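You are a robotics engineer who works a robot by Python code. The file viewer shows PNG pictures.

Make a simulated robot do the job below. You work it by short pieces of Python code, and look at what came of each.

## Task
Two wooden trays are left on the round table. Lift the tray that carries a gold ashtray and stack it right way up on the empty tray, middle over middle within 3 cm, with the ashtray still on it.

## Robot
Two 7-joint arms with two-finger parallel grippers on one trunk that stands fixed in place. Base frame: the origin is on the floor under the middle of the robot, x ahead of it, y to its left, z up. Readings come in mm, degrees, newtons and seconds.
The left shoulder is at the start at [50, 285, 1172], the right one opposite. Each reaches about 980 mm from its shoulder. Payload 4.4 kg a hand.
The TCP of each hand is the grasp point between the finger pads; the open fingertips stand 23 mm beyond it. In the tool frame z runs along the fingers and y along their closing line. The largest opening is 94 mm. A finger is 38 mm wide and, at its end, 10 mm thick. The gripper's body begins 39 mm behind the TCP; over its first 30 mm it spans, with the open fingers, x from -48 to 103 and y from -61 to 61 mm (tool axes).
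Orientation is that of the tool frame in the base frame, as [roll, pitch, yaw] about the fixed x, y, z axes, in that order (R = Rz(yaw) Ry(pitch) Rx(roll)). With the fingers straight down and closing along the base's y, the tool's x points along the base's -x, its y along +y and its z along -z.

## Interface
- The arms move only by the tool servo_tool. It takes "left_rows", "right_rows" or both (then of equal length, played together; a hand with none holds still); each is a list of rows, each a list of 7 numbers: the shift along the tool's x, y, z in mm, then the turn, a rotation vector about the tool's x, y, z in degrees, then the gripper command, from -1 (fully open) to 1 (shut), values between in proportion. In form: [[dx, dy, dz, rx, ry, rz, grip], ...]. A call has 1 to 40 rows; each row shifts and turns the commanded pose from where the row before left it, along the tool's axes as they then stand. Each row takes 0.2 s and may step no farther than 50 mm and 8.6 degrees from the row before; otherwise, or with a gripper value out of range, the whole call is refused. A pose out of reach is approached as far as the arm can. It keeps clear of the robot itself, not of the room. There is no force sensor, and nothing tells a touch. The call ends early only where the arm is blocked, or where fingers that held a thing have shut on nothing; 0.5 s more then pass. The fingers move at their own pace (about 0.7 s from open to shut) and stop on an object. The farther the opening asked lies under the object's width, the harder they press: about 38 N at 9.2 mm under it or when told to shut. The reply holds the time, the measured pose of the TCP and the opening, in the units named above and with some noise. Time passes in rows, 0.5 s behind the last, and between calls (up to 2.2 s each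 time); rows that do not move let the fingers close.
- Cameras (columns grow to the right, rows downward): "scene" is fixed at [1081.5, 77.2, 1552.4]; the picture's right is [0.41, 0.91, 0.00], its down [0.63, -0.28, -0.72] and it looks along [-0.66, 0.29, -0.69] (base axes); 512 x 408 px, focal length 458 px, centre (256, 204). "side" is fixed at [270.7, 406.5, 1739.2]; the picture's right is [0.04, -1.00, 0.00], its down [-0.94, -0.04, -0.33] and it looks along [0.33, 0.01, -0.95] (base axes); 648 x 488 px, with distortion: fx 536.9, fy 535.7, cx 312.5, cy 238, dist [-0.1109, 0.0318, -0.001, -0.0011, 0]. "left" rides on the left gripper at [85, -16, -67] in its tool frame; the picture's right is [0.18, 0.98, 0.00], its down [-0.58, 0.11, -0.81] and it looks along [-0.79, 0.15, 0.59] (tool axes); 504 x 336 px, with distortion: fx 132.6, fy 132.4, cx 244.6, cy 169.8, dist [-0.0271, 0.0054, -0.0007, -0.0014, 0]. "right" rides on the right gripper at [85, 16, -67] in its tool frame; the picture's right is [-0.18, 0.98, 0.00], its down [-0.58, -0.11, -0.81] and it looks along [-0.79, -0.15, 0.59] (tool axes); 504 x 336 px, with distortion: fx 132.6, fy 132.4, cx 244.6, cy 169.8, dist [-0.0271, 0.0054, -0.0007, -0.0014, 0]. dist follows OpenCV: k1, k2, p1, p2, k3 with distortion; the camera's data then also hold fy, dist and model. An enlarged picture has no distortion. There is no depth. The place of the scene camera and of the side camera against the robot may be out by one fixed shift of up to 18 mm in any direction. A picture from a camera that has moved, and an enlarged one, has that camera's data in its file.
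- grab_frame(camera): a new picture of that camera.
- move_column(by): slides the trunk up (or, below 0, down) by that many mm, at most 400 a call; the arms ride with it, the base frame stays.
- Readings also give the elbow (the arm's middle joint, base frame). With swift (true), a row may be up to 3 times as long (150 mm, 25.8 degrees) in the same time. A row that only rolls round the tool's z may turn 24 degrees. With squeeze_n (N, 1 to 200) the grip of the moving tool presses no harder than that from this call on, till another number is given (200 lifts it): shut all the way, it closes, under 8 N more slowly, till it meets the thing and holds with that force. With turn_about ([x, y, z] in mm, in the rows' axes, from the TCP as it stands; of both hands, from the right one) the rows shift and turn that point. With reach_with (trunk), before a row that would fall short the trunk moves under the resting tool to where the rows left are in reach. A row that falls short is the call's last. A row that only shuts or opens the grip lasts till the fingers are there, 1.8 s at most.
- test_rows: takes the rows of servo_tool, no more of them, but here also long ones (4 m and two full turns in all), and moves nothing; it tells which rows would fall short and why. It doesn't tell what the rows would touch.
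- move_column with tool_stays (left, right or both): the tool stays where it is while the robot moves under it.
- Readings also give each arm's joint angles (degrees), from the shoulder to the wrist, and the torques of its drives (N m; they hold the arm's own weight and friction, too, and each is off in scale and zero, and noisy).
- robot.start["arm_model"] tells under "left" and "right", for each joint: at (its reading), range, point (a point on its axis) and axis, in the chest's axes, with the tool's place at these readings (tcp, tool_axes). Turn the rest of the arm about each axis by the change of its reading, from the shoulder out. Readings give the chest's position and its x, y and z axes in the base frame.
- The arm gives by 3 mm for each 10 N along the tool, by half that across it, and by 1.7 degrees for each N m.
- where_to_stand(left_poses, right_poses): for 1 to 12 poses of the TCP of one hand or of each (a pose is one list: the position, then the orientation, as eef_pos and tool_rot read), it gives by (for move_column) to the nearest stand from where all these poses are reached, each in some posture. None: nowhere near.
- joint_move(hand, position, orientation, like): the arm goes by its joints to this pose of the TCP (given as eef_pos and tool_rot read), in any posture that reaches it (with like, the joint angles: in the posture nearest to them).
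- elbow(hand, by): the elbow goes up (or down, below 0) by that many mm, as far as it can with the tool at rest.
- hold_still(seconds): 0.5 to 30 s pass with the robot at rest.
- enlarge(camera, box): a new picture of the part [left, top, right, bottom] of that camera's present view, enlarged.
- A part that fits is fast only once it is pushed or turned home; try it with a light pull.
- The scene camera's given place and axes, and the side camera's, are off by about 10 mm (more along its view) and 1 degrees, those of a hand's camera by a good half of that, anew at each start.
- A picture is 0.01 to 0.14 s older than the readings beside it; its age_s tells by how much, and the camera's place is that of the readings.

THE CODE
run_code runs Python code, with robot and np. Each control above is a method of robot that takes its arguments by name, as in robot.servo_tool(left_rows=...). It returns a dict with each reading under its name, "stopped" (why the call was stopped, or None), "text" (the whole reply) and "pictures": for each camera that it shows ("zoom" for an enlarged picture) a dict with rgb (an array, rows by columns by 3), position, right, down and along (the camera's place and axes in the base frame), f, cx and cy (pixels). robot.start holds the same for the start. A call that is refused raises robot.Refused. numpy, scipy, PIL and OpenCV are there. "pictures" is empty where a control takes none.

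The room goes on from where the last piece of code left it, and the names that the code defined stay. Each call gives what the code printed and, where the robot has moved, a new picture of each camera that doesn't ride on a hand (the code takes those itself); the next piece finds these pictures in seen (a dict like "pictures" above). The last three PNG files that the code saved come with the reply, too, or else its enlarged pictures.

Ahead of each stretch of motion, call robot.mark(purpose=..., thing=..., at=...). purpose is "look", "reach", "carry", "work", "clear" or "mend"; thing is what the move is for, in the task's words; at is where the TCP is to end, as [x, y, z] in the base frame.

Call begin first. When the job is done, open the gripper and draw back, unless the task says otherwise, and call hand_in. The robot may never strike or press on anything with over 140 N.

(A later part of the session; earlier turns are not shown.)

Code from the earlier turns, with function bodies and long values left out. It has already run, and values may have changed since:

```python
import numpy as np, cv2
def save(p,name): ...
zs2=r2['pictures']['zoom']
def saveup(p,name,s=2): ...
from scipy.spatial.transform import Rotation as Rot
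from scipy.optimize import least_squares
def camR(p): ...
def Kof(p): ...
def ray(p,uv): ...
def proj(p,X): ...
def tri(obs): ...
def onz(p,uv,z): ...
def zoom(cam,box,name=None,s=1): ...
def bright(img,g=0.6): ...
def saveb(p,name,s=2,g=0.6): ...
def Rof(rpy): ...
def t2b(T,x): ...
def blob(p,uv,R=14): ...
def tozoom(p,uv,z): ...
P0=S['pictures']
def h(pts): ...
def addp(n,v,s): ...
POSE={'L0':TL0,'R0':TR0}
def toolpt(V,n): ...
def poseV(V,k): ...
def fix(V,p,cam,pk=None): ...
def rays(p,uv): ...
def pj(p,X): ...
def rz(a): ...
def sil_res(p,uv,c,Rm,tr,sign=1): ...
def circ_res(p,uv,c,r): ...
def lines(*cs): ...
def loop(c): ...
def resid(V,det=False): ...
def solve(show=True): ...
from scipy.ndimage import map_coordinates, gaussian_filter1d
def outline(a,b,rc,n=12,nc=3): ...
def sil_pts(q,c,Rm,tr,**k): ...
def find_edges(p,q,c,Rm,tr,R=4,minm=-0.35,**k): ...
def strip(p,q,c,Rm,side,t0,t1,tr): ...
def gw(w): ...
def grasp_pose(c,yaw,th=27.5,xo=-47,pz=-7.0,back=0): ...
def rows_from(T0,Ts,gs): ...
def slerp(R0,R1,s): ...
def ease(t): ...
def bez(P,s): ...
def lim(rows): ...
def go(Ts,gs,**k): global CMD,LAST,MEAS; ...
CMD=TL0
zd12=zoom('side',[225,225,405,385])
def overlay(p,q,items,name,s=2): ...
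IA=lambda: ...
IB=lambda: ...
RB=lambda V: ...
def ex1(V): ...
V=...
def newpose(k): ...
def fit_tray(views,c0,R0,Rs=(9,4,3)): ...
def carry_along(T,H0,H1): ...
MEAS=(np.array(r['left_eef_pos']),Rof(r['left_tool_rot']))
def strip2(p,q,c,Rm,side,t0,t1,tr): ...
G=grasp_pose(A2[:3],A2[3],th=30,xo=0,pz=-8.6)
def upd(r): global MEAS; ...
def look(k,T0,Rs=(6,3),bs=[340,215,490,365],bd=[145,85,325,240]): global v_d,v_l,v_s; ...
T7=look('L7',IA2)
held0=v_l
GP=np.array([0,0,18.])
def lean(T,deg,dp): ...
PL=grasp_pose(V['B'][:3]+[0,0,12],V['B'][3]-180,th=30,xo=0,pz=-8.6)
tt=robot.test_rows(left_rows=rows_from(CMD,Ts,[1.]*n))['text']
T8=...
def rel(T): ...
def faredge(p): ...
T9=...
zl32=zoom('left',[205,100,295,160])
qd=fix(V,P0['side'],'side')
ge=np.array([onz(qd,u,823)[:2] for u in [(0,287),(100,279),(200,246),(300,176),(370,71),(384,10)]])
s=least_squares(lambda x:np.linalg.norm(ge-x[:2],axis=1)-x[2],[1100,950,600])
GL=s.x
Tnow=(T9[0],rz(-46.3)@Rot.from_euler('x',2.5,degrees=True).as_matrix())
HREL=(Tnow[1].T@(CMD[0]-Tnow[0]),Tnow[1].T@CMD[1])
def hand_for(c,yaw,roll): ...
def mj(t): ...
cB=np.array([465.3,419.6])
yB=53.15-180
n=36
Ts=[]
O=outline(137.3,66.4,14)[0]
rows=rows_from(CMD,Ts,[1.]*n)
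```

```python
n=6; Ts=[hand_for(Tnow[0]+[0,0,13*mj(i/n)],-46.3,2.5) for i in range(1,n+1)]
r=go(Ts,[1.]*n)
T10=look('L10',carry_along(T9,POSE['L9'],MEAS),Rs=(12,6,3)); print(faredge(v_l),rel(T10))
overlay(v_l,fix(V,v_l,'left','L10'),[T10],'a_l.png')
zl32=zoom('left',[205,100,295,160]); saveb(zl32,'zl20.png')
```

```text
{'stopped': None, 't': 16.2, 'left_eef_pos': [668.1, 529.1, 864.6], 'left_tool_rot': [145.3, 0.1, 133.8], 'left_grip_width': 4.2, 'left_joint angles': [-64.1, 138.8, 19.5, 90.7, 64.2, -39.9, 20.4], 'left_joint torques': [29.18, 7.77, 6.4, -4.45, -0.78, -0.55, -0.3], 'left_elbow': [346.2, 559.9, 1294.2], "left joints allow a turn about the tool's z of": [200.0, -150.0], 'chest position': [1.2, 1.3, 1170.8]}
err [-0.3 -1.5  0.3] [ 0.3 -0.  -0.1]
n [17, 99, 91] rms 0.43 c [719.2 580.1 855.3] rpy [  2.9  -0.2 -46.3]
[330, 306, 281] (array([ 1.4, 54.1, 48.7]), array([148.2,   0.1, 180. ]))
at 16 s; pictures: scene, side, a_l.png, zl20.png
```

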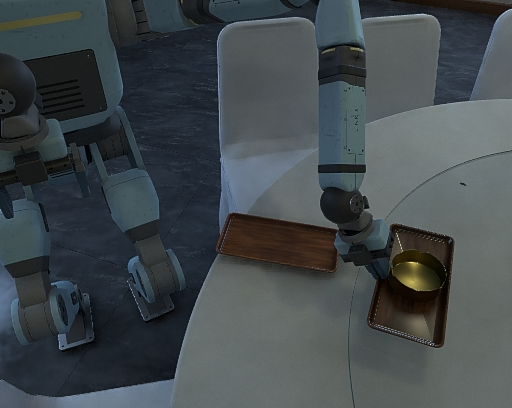

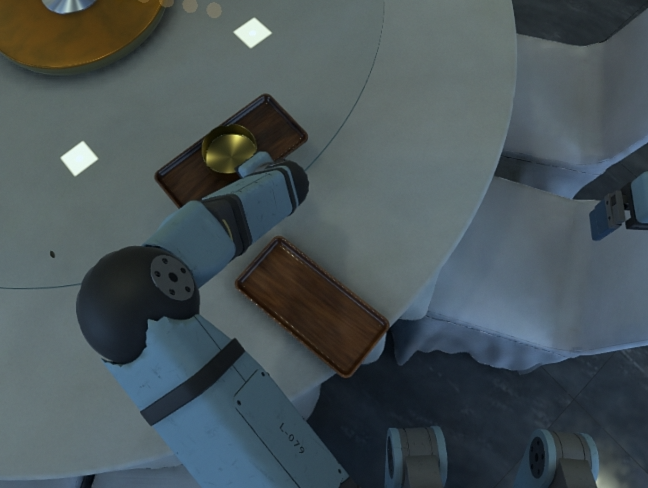

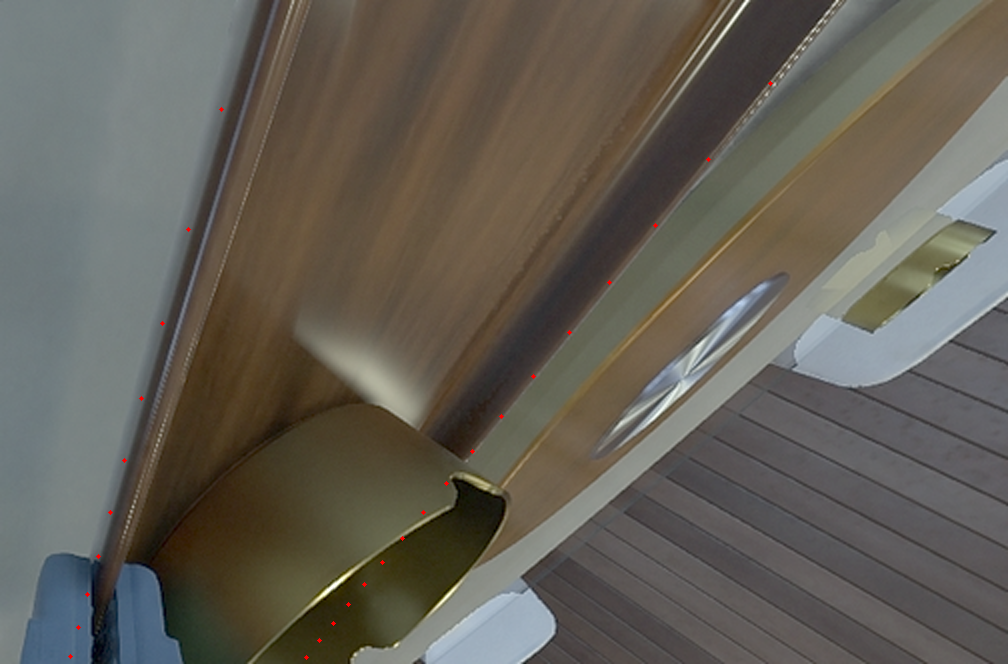

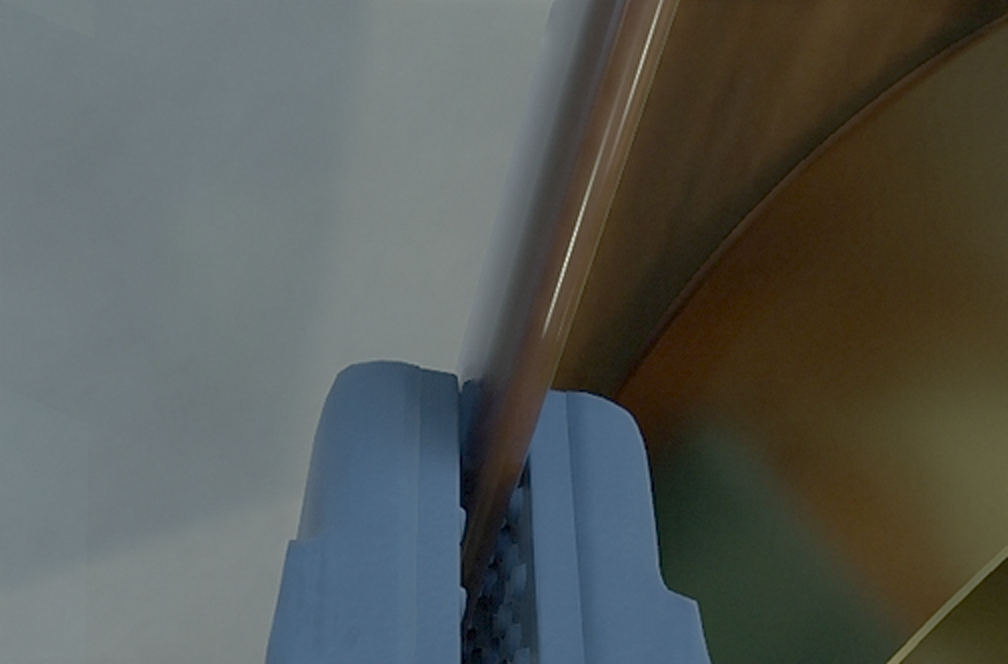

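```python
n=33; Ts=[]; z0=Tnow[0][2]+13
for i in range(1,n+1):
    sxy=mj(i/27); dn=mj((i-19)/14)
    c=np.r_[Tnow[0][:2]+(cB-Tnow[0][:2])*sxy, z0+(804-z0)*dn]; yaw=-46.3+(yB+46.3)*sxy; roll=2.5-2.0*mj((i-17)/16)
    Ts.append(hand_for(c,yaw,roll))
tt=robot.test_rows(left_rows=rows_from(CMD,Ts,[1.]*n))['text']; print(tt)
assert 'every row' in tt
robot.mark(purpose='carry',thing='tray that carries the gold ashtray',at=[float(v) for v in hand_for(np.r_[cB,787],yB,-2)[0]])
r=go(Ts,[1.]*n)
BS=[200,170,360,298]; BD=[225,225,405,385]
T11=look('L11',carry_along(T10,POSE['L10'],MEAS),Rs=(4,3),bs=BS,bd=BD); print(faredge(v_l),rel(T11))
Tp=carry_along(T9,POSE['L9'],MEAS); print(Tp[0])
overlay(v_s,fix(V,v_s,'scene'),[Tp],'a_s.png'); overlay(v_d,fix(V,v_d,'side'),[Tp],'a_d.png')
zl33=zoom('left',[170,0,440,180]); overlay(zl33,fix(V,zl33,'left','L11'),[IB()],'zl20.png')
```

```text
every row is in reach
{'stopped': None, 't': 22.8, 'left_eef_pos': [408.0, 462.7, 815.8], 'left_tool_rot': [146.8, 0.1, 53.2], 'left_grip_width': 4.2, 'left_joint angles': [-40.9, 113.3, -11.2, 122.7, 6.7, -6.7, -14.0], 'left_joint torques': [15.11, 16.59, 6.67, 1.82, -0.24, 0.27, -0.09], 'left_elbow': [171.7, 673.3, 1283.5], "left joints allow a turn about the tool's z of": [250.0, -260.0], 'chest position': [1.3, 1.2, 1170.8]}
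err [-0.6  0.4 -0.6] [-0.2 -0.1 -0.1]
n [16, 89, 89] rms 1.28 c [464.5 419.9 805. ] rpy [   0.3    0.1 -127. ]
[331, 306, 281] (array([-0.4, 53.5, 47.8]), array([ 147.1,   -0. , -179.7]))
[465.7 419.2 805.1]
at 23 s; pictures: scene, side, a_s.png, a_d.png, zl20.png
```

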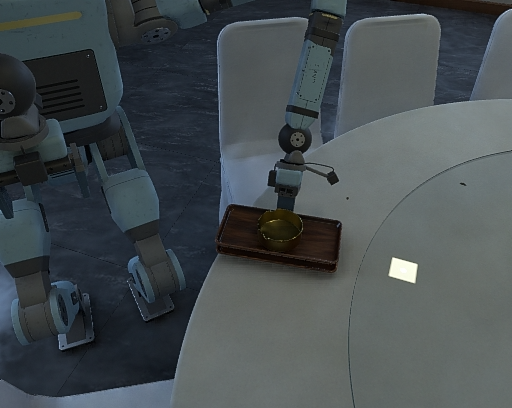

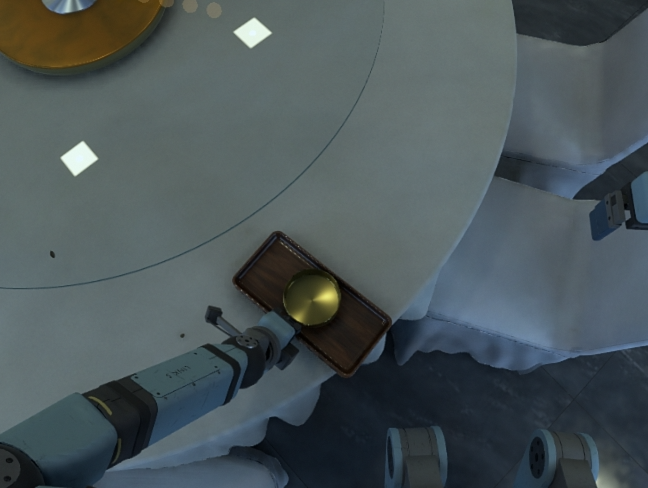

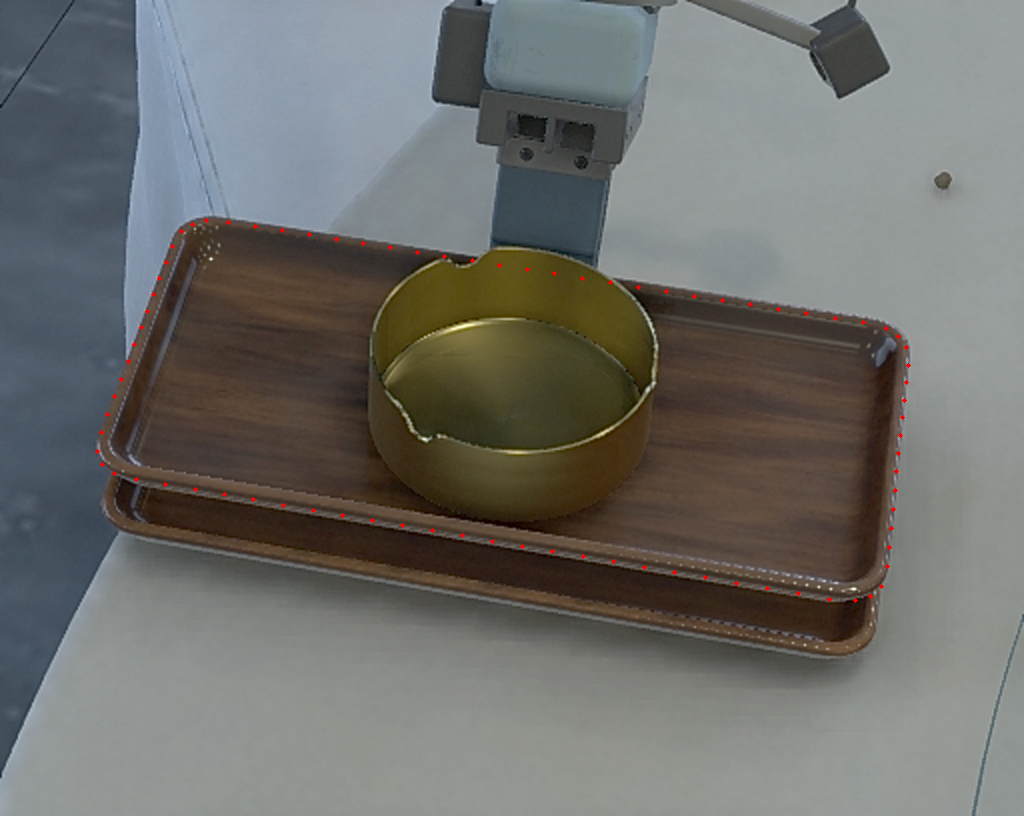

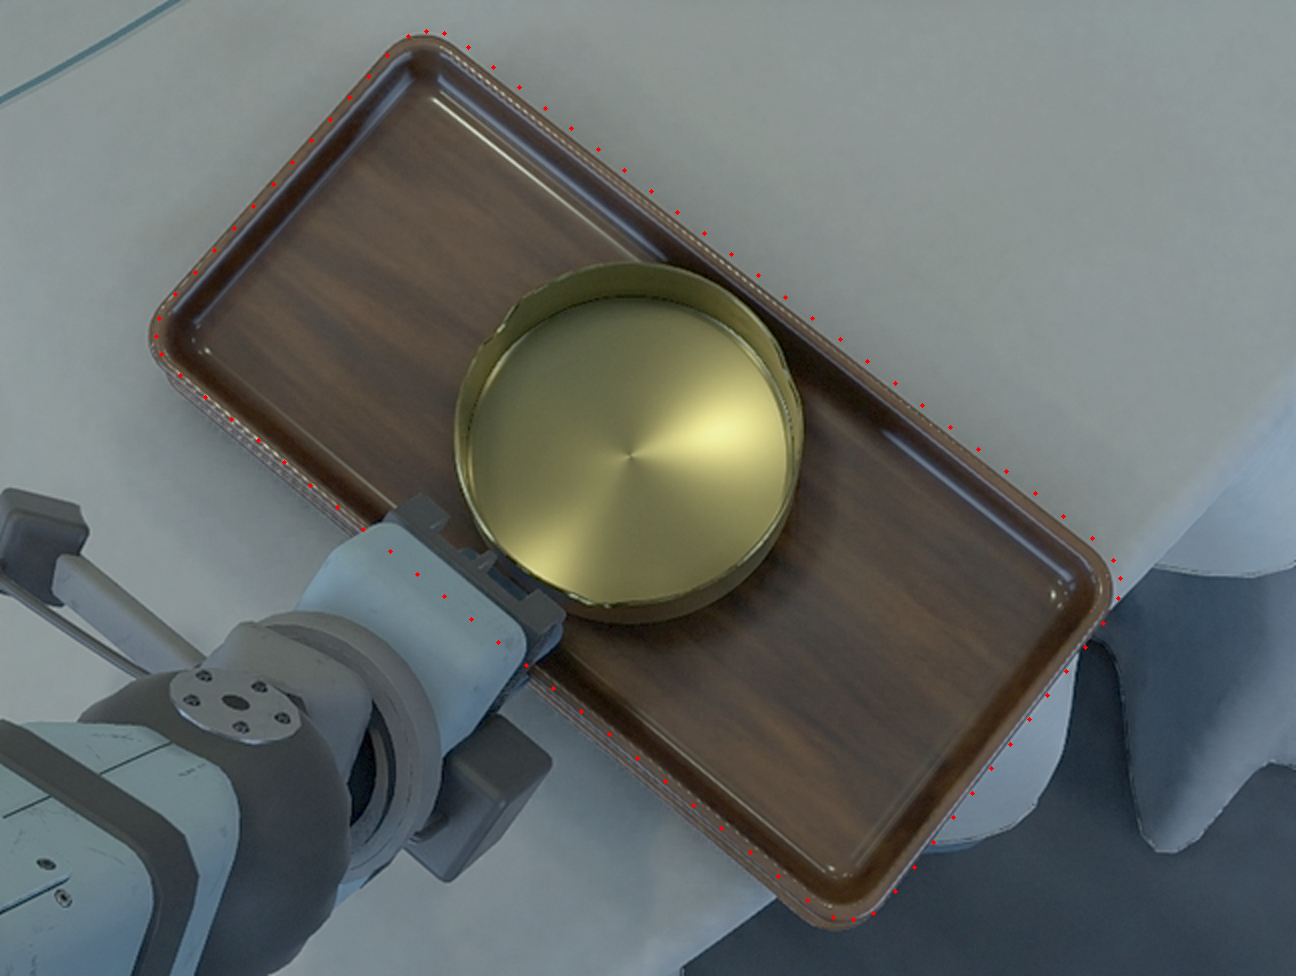

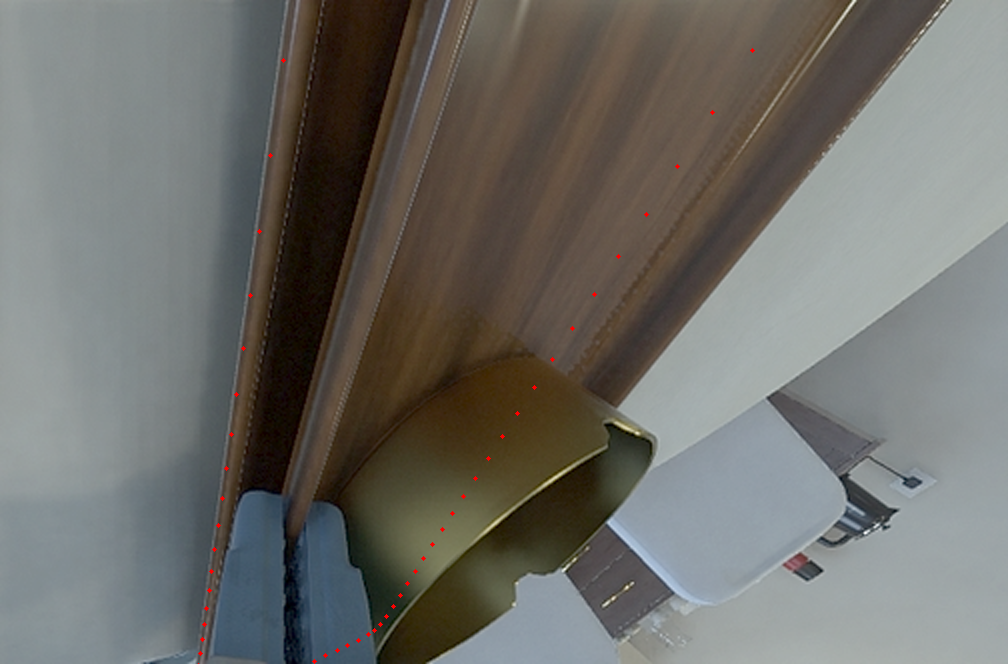

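```python
n=7; cB2=np.array([465.3,419.8])
Ts=[hand_for(np.r_[cB+(cB2-cB)*mj(i/n),804+(787-804)*mj(i/n)],yB,0.5-2.3*mj(i/n)) for i in range(1,n+1)]
r=go(Ts,[1.]*n)
T12=look('L12',carry_along(T11,POSE['L11'],MEAS),Rs=(5,3),bs=BS,bd=BD); print(faredge(v_l),rel(T12))
saveb(v_s,'a_s.png'); saveb(v_d,'a_d.png')
zl33=zoom('left',[205,100,295,160]); overlay(zl33,fix(V,zl33,'left','L12'),[IB()],'zl20.png')
```

```text
{'stopped': None, 't': 24.3, 'left_eef_pos': [408.6, 461.7, 802.0], 'left_tool_rot': [148.8, 0.0, 53.3], 'left_grip_width': 4.2, 'left_joint angles': [-45.8, 114.6, -7.9, 121.6, 7.3, -7.7, -13.7], 'left_joint torques': [14.21, 15.11, 6.34, 0.98, -0.38, 0.13, -0.35], 'left_elbow': [185.4, 671.5, 1275.8], "left joints allow a turn about the tool's z of": [250.0, -320.0], 'chest position': [1.1, 1.3, 1170.8]}
err [-0.4 -0.5 -0.3] [-0.5  0.1 -0.1]
n [17, 87, 99] rms 1.27 c [464.3 420.7 789.6] rpy [  -0.7   -0.  -127. ]
[333, 308, 283] (array([ 0.4, 52.7, 46.4]), array([ 148.1,    0.2, -179.8]))
at 24 s; pictures: scene, side, a_s.png, a_d.png, zl20.png
```

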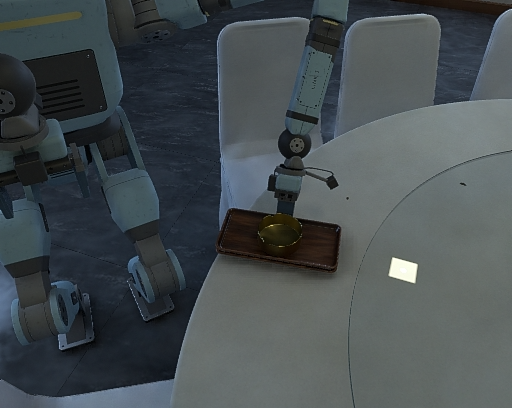

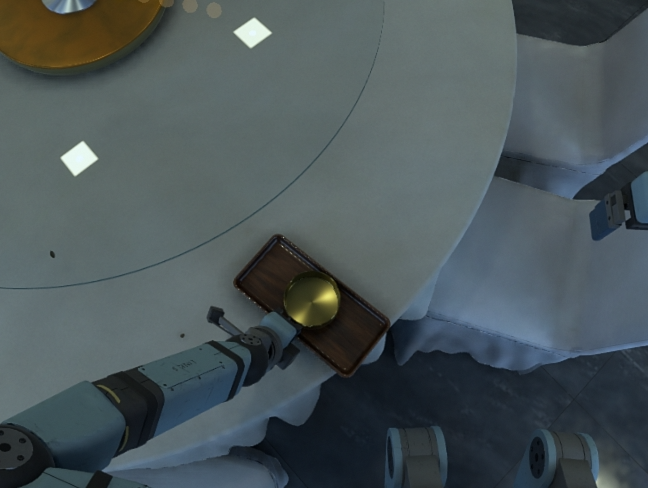

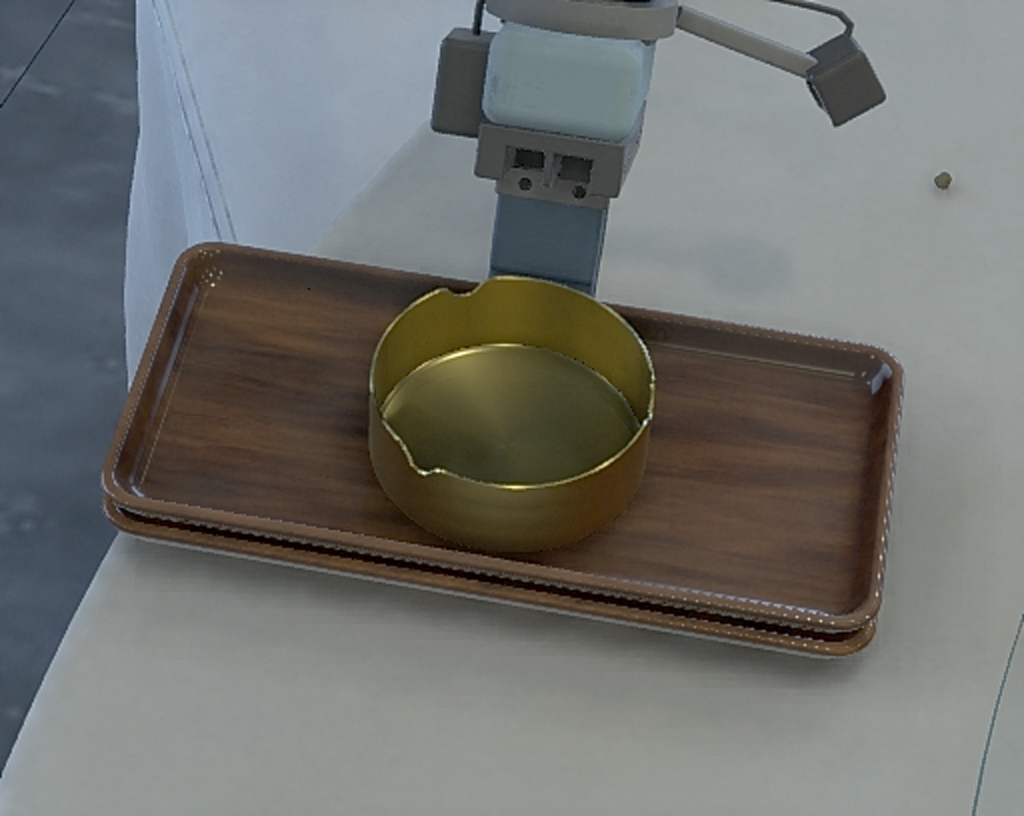

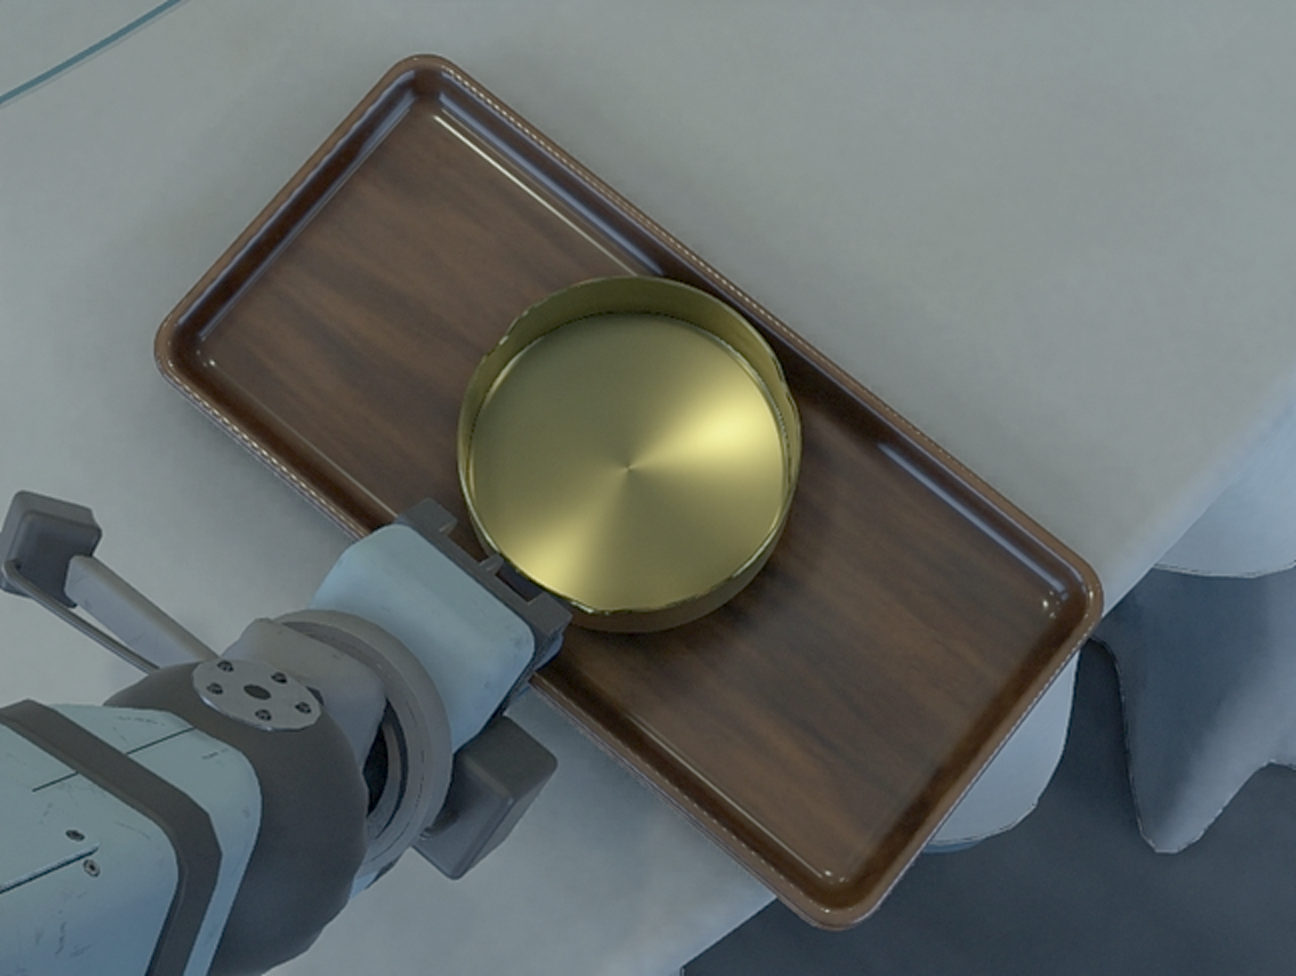

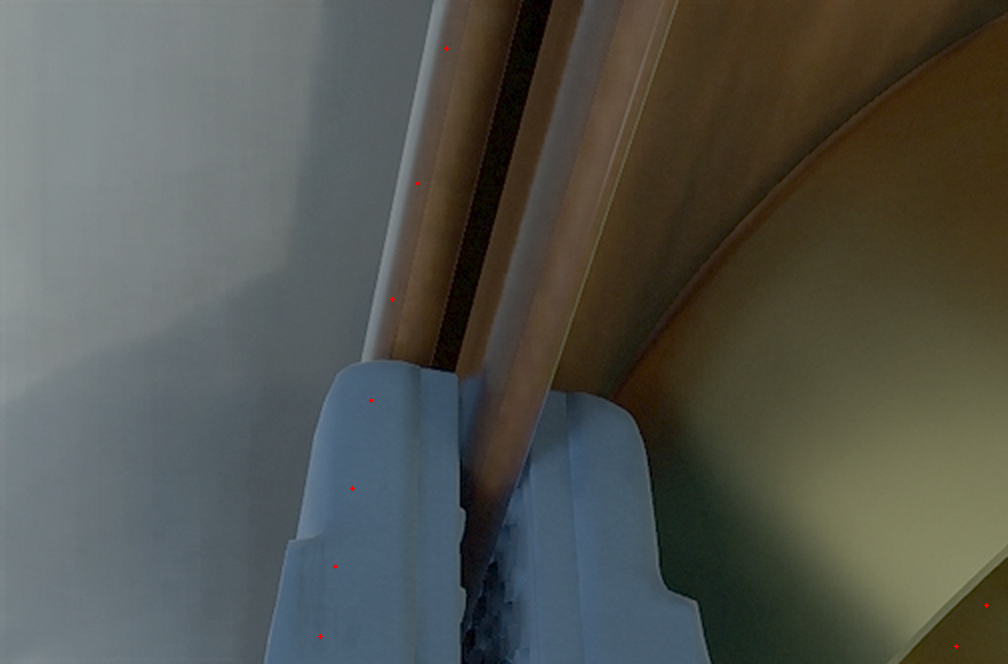

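```python
n=3; T0=CMD; Ts=[lean(T0,-2.2*ease(i/n),[0,0,-0.6*ease(i/n)]) for i in range(1,n+1)]
r=go(Ts,[1.]*n)
T13=look('L13',T12,Rs=(6,3),bs=BS,bd=BD); print(faredge(v_l),rel(T13))
saveb(v_s,'a_s.png')
zl33=zoom('left',[205,100,295,160]); overlay(zl33,fix(V,zl33,'left','L13'),[IB()],'zl20.png')
```

```text
{'stopped': None, 't': 25.1, 'left_eef_pos': [409.3, 461.8, 803.1], 'left_tool_rot': [150.5, 0.3, 53.5], 'left_grip_width': 4.2, 'left_joint angles': [-46.6, 117.1, -7.8, 121.7, 8.7, -7.8, -12.8], 'left_joint torques': [13.6, 13.79, 5.68, 1.71, -0.38, 0.05, -0.38], 'left_elbow': [200.7, 658.5, 1285.9], "left joints allow a turn about the tool's z of": [250.0, -260.0], 'chest position': [0.9, 1.3, 1170.9]}
err [-0.2 -0.   1.1] [-1.  -0.1 -0.4]
n [17, 90, 116] rms 1.29 c [464.7 420.3 789. ] rpy [  -2.     0.  -126.9]
[341, 315, 290] (array([-0.3, 53.3, 46.3]), array([ 148.5,   -0.1, -179.5]))
at 25 s; pictures: scene, side, a_s.png, zl20.png
```

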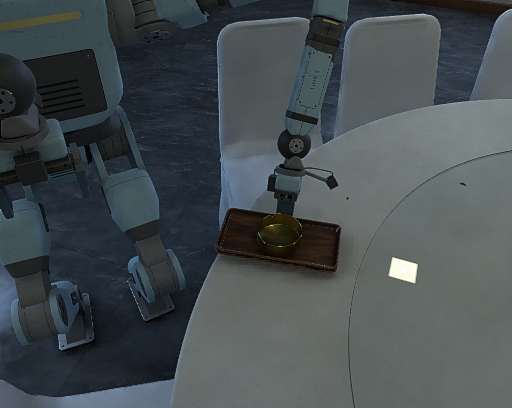

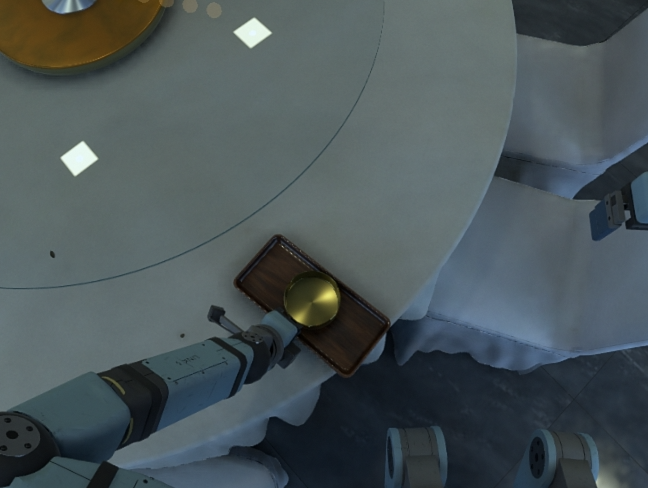

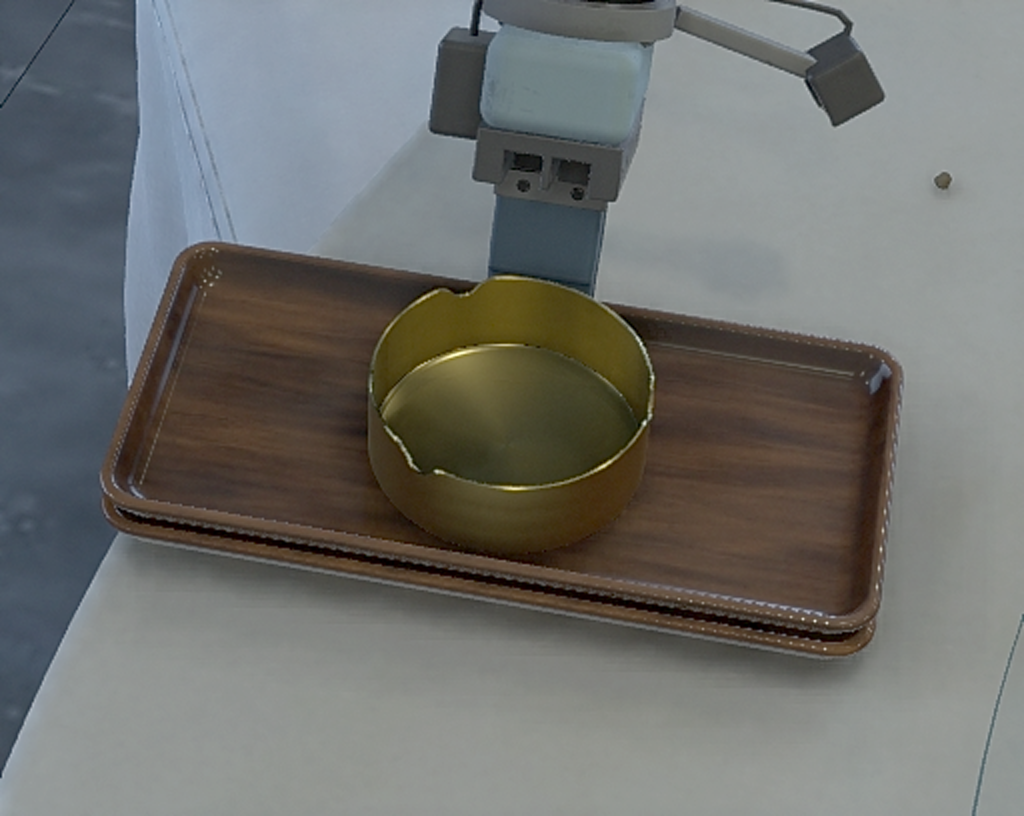

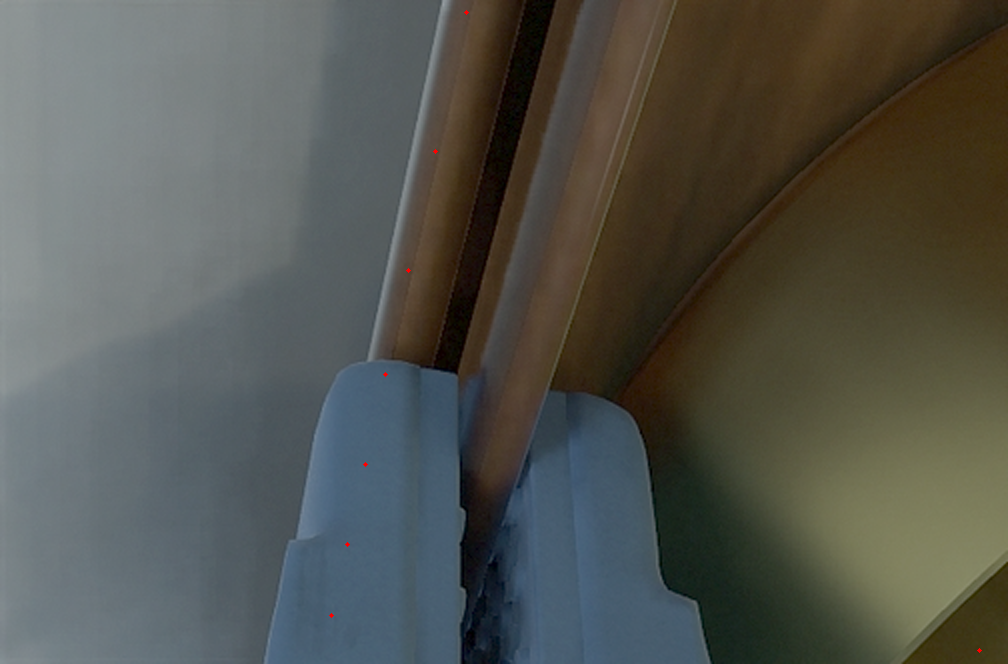

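```python
T0=CMD; zt=T0[1][:,2]
end=T0[0]-zt*150+[0,0,60]
robot.mark(purpose='clear',thing='tray that carries the gold ashtray',at=[float(v) for v in end])
ds=[0,3,10,22,42,70,100,126,143,150]; ups=[0,0,0,0,2,10,26,44,56,60]; ws=[10,10,10,10,10,20,55,94,94,94]
Ts=[(T0[0]-zt*d+[0,0,u],T0[1]) for d,u in zip(ds,ups)]; gs=[gw(w) for w in ws]
tt=robot.test_rows(left_rows=rows_from(CMD,Ts,gs))['text']; print(tt); assert 'every row' in tt
r=go(Ts[:1],gs[:1])
if r['left_grip_width']<8.5: r=robot.hold_still(seconds=0.5); upd(r)
assert r['left_grip_width']>8.5
r=go(Ts[1:],gs[1:])
f_s=zoom('scene',BS); f_d=zoom('side',BD); saveb(f_s,'a_s.png'); saveb(f_d,'a_d.png')
f_l=zoom('left',[180,90,330,190]); saveb(f_l,'a_l.png')
```

```text
every row is in reach
{'stopped': None, 't': 26.0, 'left_eef_pos': [407.6, 460.7, 799.3], 'left_tool_rot': [151.5, 0.2, 53.0], 'left_grip_width': 10.2, 'left_joint angles': [-47.5, 118.2, -7.4, 121.5, 9.0, -7.9, -12.6], 'left_joint torques': [14.21, 14.07, 5.55, 0.75, -0.15, 0.09, -0.23], 'left_elbow': [207.6, 656.6, 1286.5], "left joints allow a turn about the tool's z of": [250.0, -260.0], 'chest position': [1.0, 1.2, 1170.8]}
err [-1.9 -1.1 -2.7] [ 0.  -0.3  0.1]
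{'stopped': None, 't': 28.3, 'left_eef_pos': [352.5, 505.7, 994.8], 'left_tool_rot': [151.2, 0.1, 53.1], 'left_grip_width': 94.2, 'left_joint angles': [-3.5, 139.5, -41.9, 133.5, 11.2, 13.5, -8.9], 'left_joint torques': [8.61, 18.56, 3.91, -2.89, -0.05, 0.1, -0.13], 'left_elbow': [82.7, 569.3, 1480.7], "left joints allow a turn about the tool's z of": [240.0, -210.0], 'chest position': [1.1, 1.2, 1170.8]}
err [0.3 1.  1. ] [-0.3 -0.1  0. ]
at 28 s; pictures: scene, side, a_s.png, a_d.png, a_l.png
```

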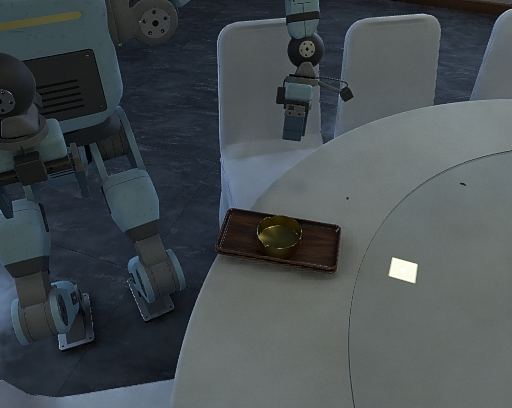

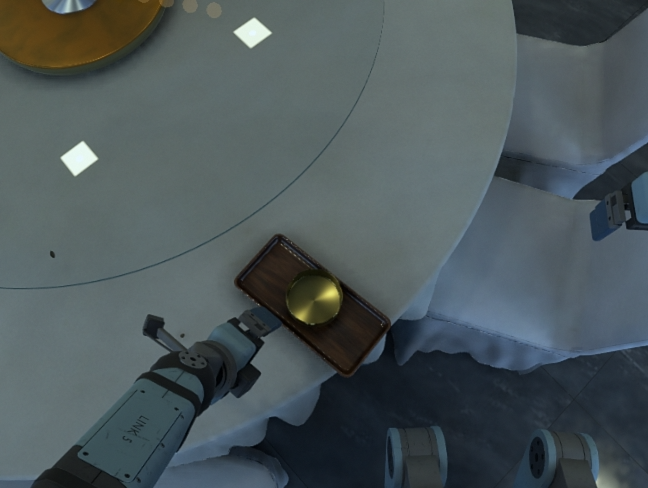

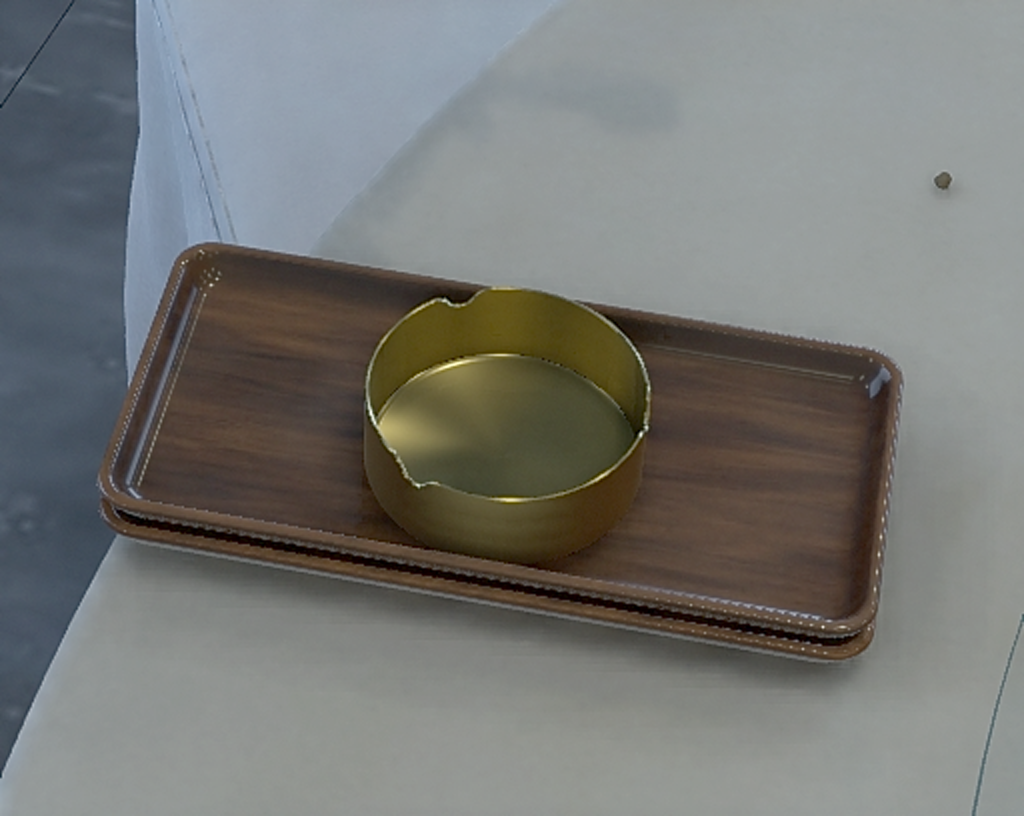

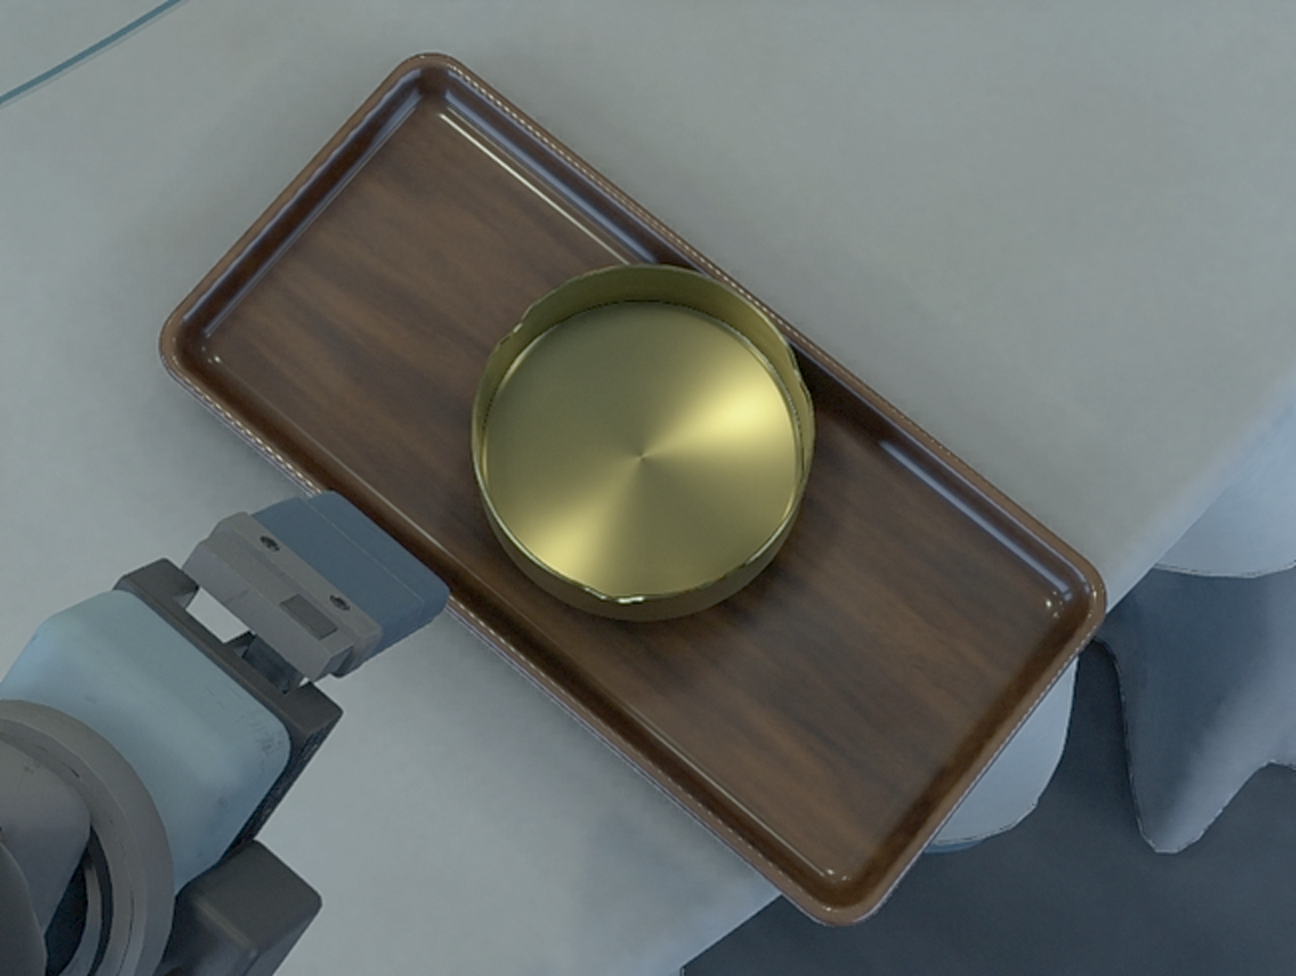

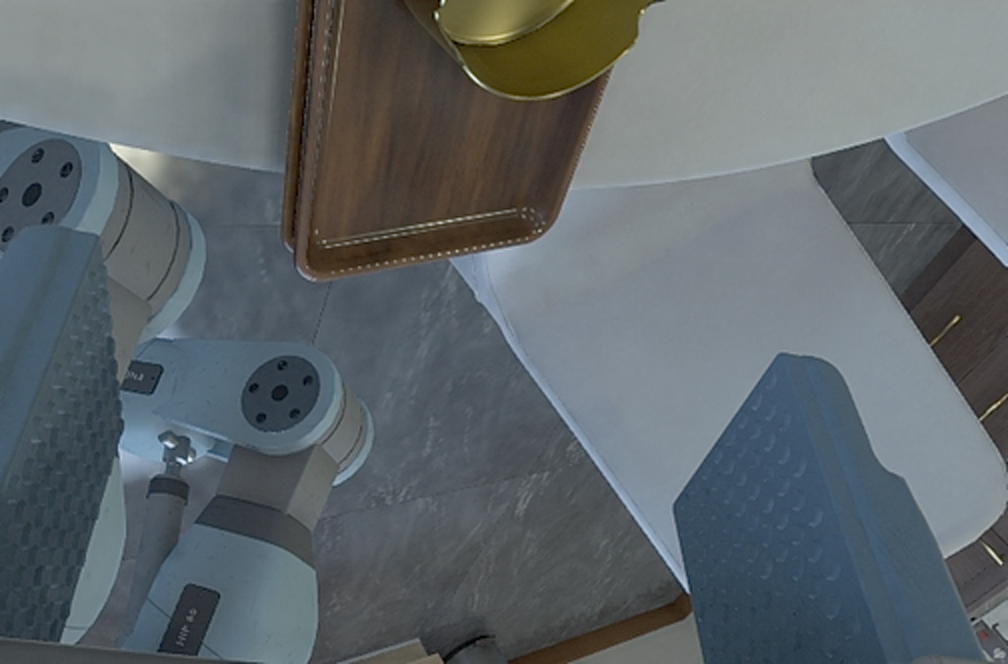

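```python
upd(robot.hold_still(seconds=1.0)); newpose('L14')
g_s=zoom('scene',BS); g_d=zoom('side',BD); g_l=zoom('left',[170,0,380,140])
print('shift in 1 s (px)',cv2.phaseCorrelate(f_d['rgb'][20:470,70:560].mean(2),g_d['rgb'][20:470,70:560].mean(2))[0])
TU=fit_tray([(g_s,fix(V,g_s,'scene')),(g_d,fix(V,g_d,'side'))],*T12,Rs=(5,3))
TLo=fit_tray([(zs2,fix(V,zs2,'scene')),(zd12,fix(V,zd12,'side'))],*IB(),Rs=(5,3))
print('upper minus lower (as it lay before)',TU[0]-TLo[0])
print('ashtray minus upper',onz(fix(V,g_d,'side'),h((643,456))[0],TU[0][2]-7.7)-TU[0])
overlay(g_s,fix(V,g_s,'scene'),[TLo],'a_s.png'); saveb(g_l,'a_l.png')
```

```text
29.3 94.2 [352.7, 505.5, 994.8] [151.2, 0.1, 53.1] [7.35, 17.95, 4.38, -2.36, -0.03, 0.03, -0.28]
shift in 1 s (px) (-0.010095170807204568, -0.3288963508916538)
n [97, 97] rms 1.18 c [465.5 419.  787.5] rpy [  -3.4   -0.3 -127.1]
n [97, 131] rms 1.55 c [467.3 419.5 771.5] rpy [ 6.2  0.1 53.3]
upper minus lower (as it lay before) [-1.8 -0.5 16. ]
ashtray minus upper [ 5.7 -3.2 -7.7]
at 29 s; pictures: scene, side, a_s.png, a_l.png
```

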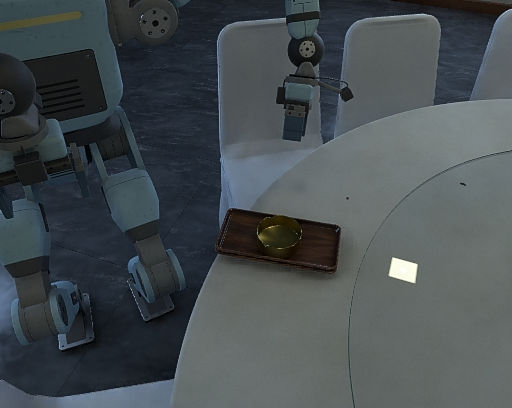

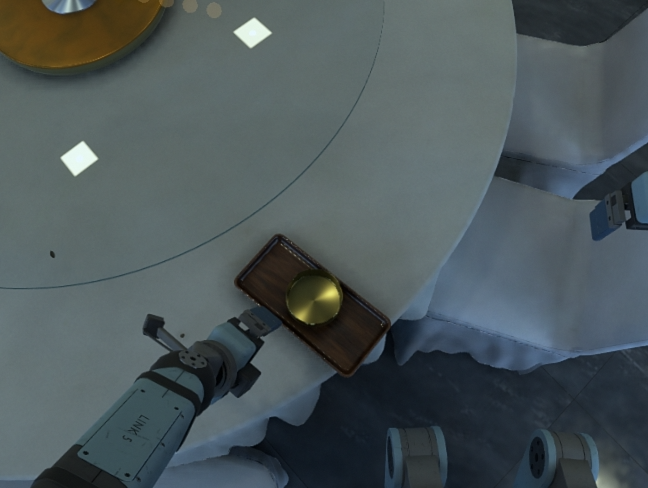

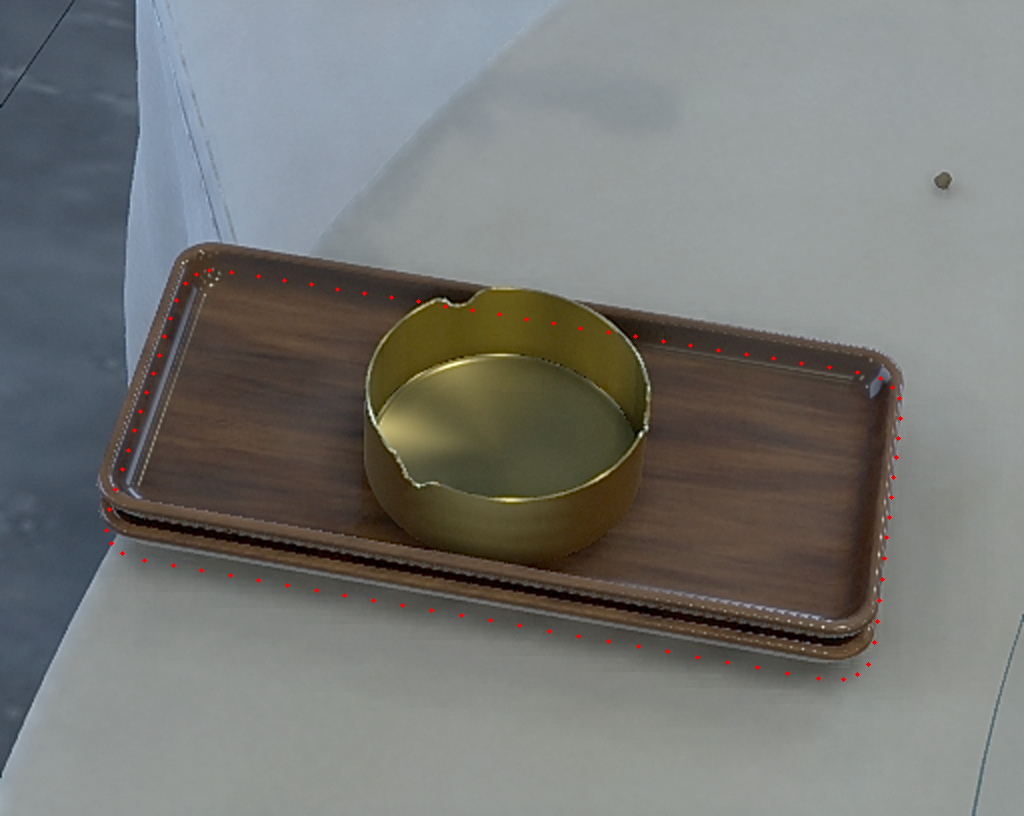

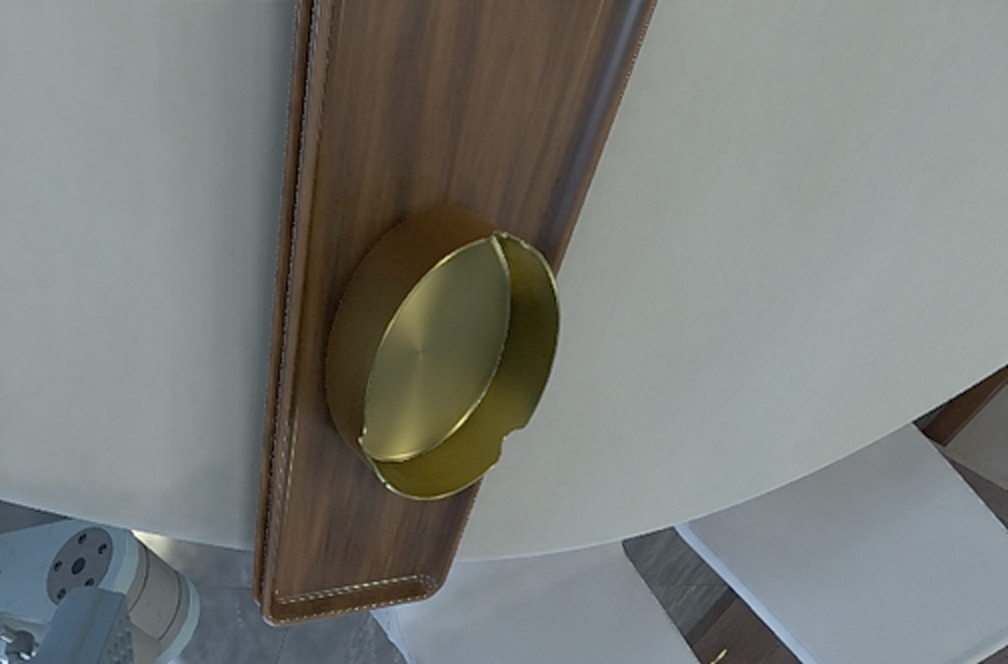

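Request:
hand_in()

```text
Handed in.
```

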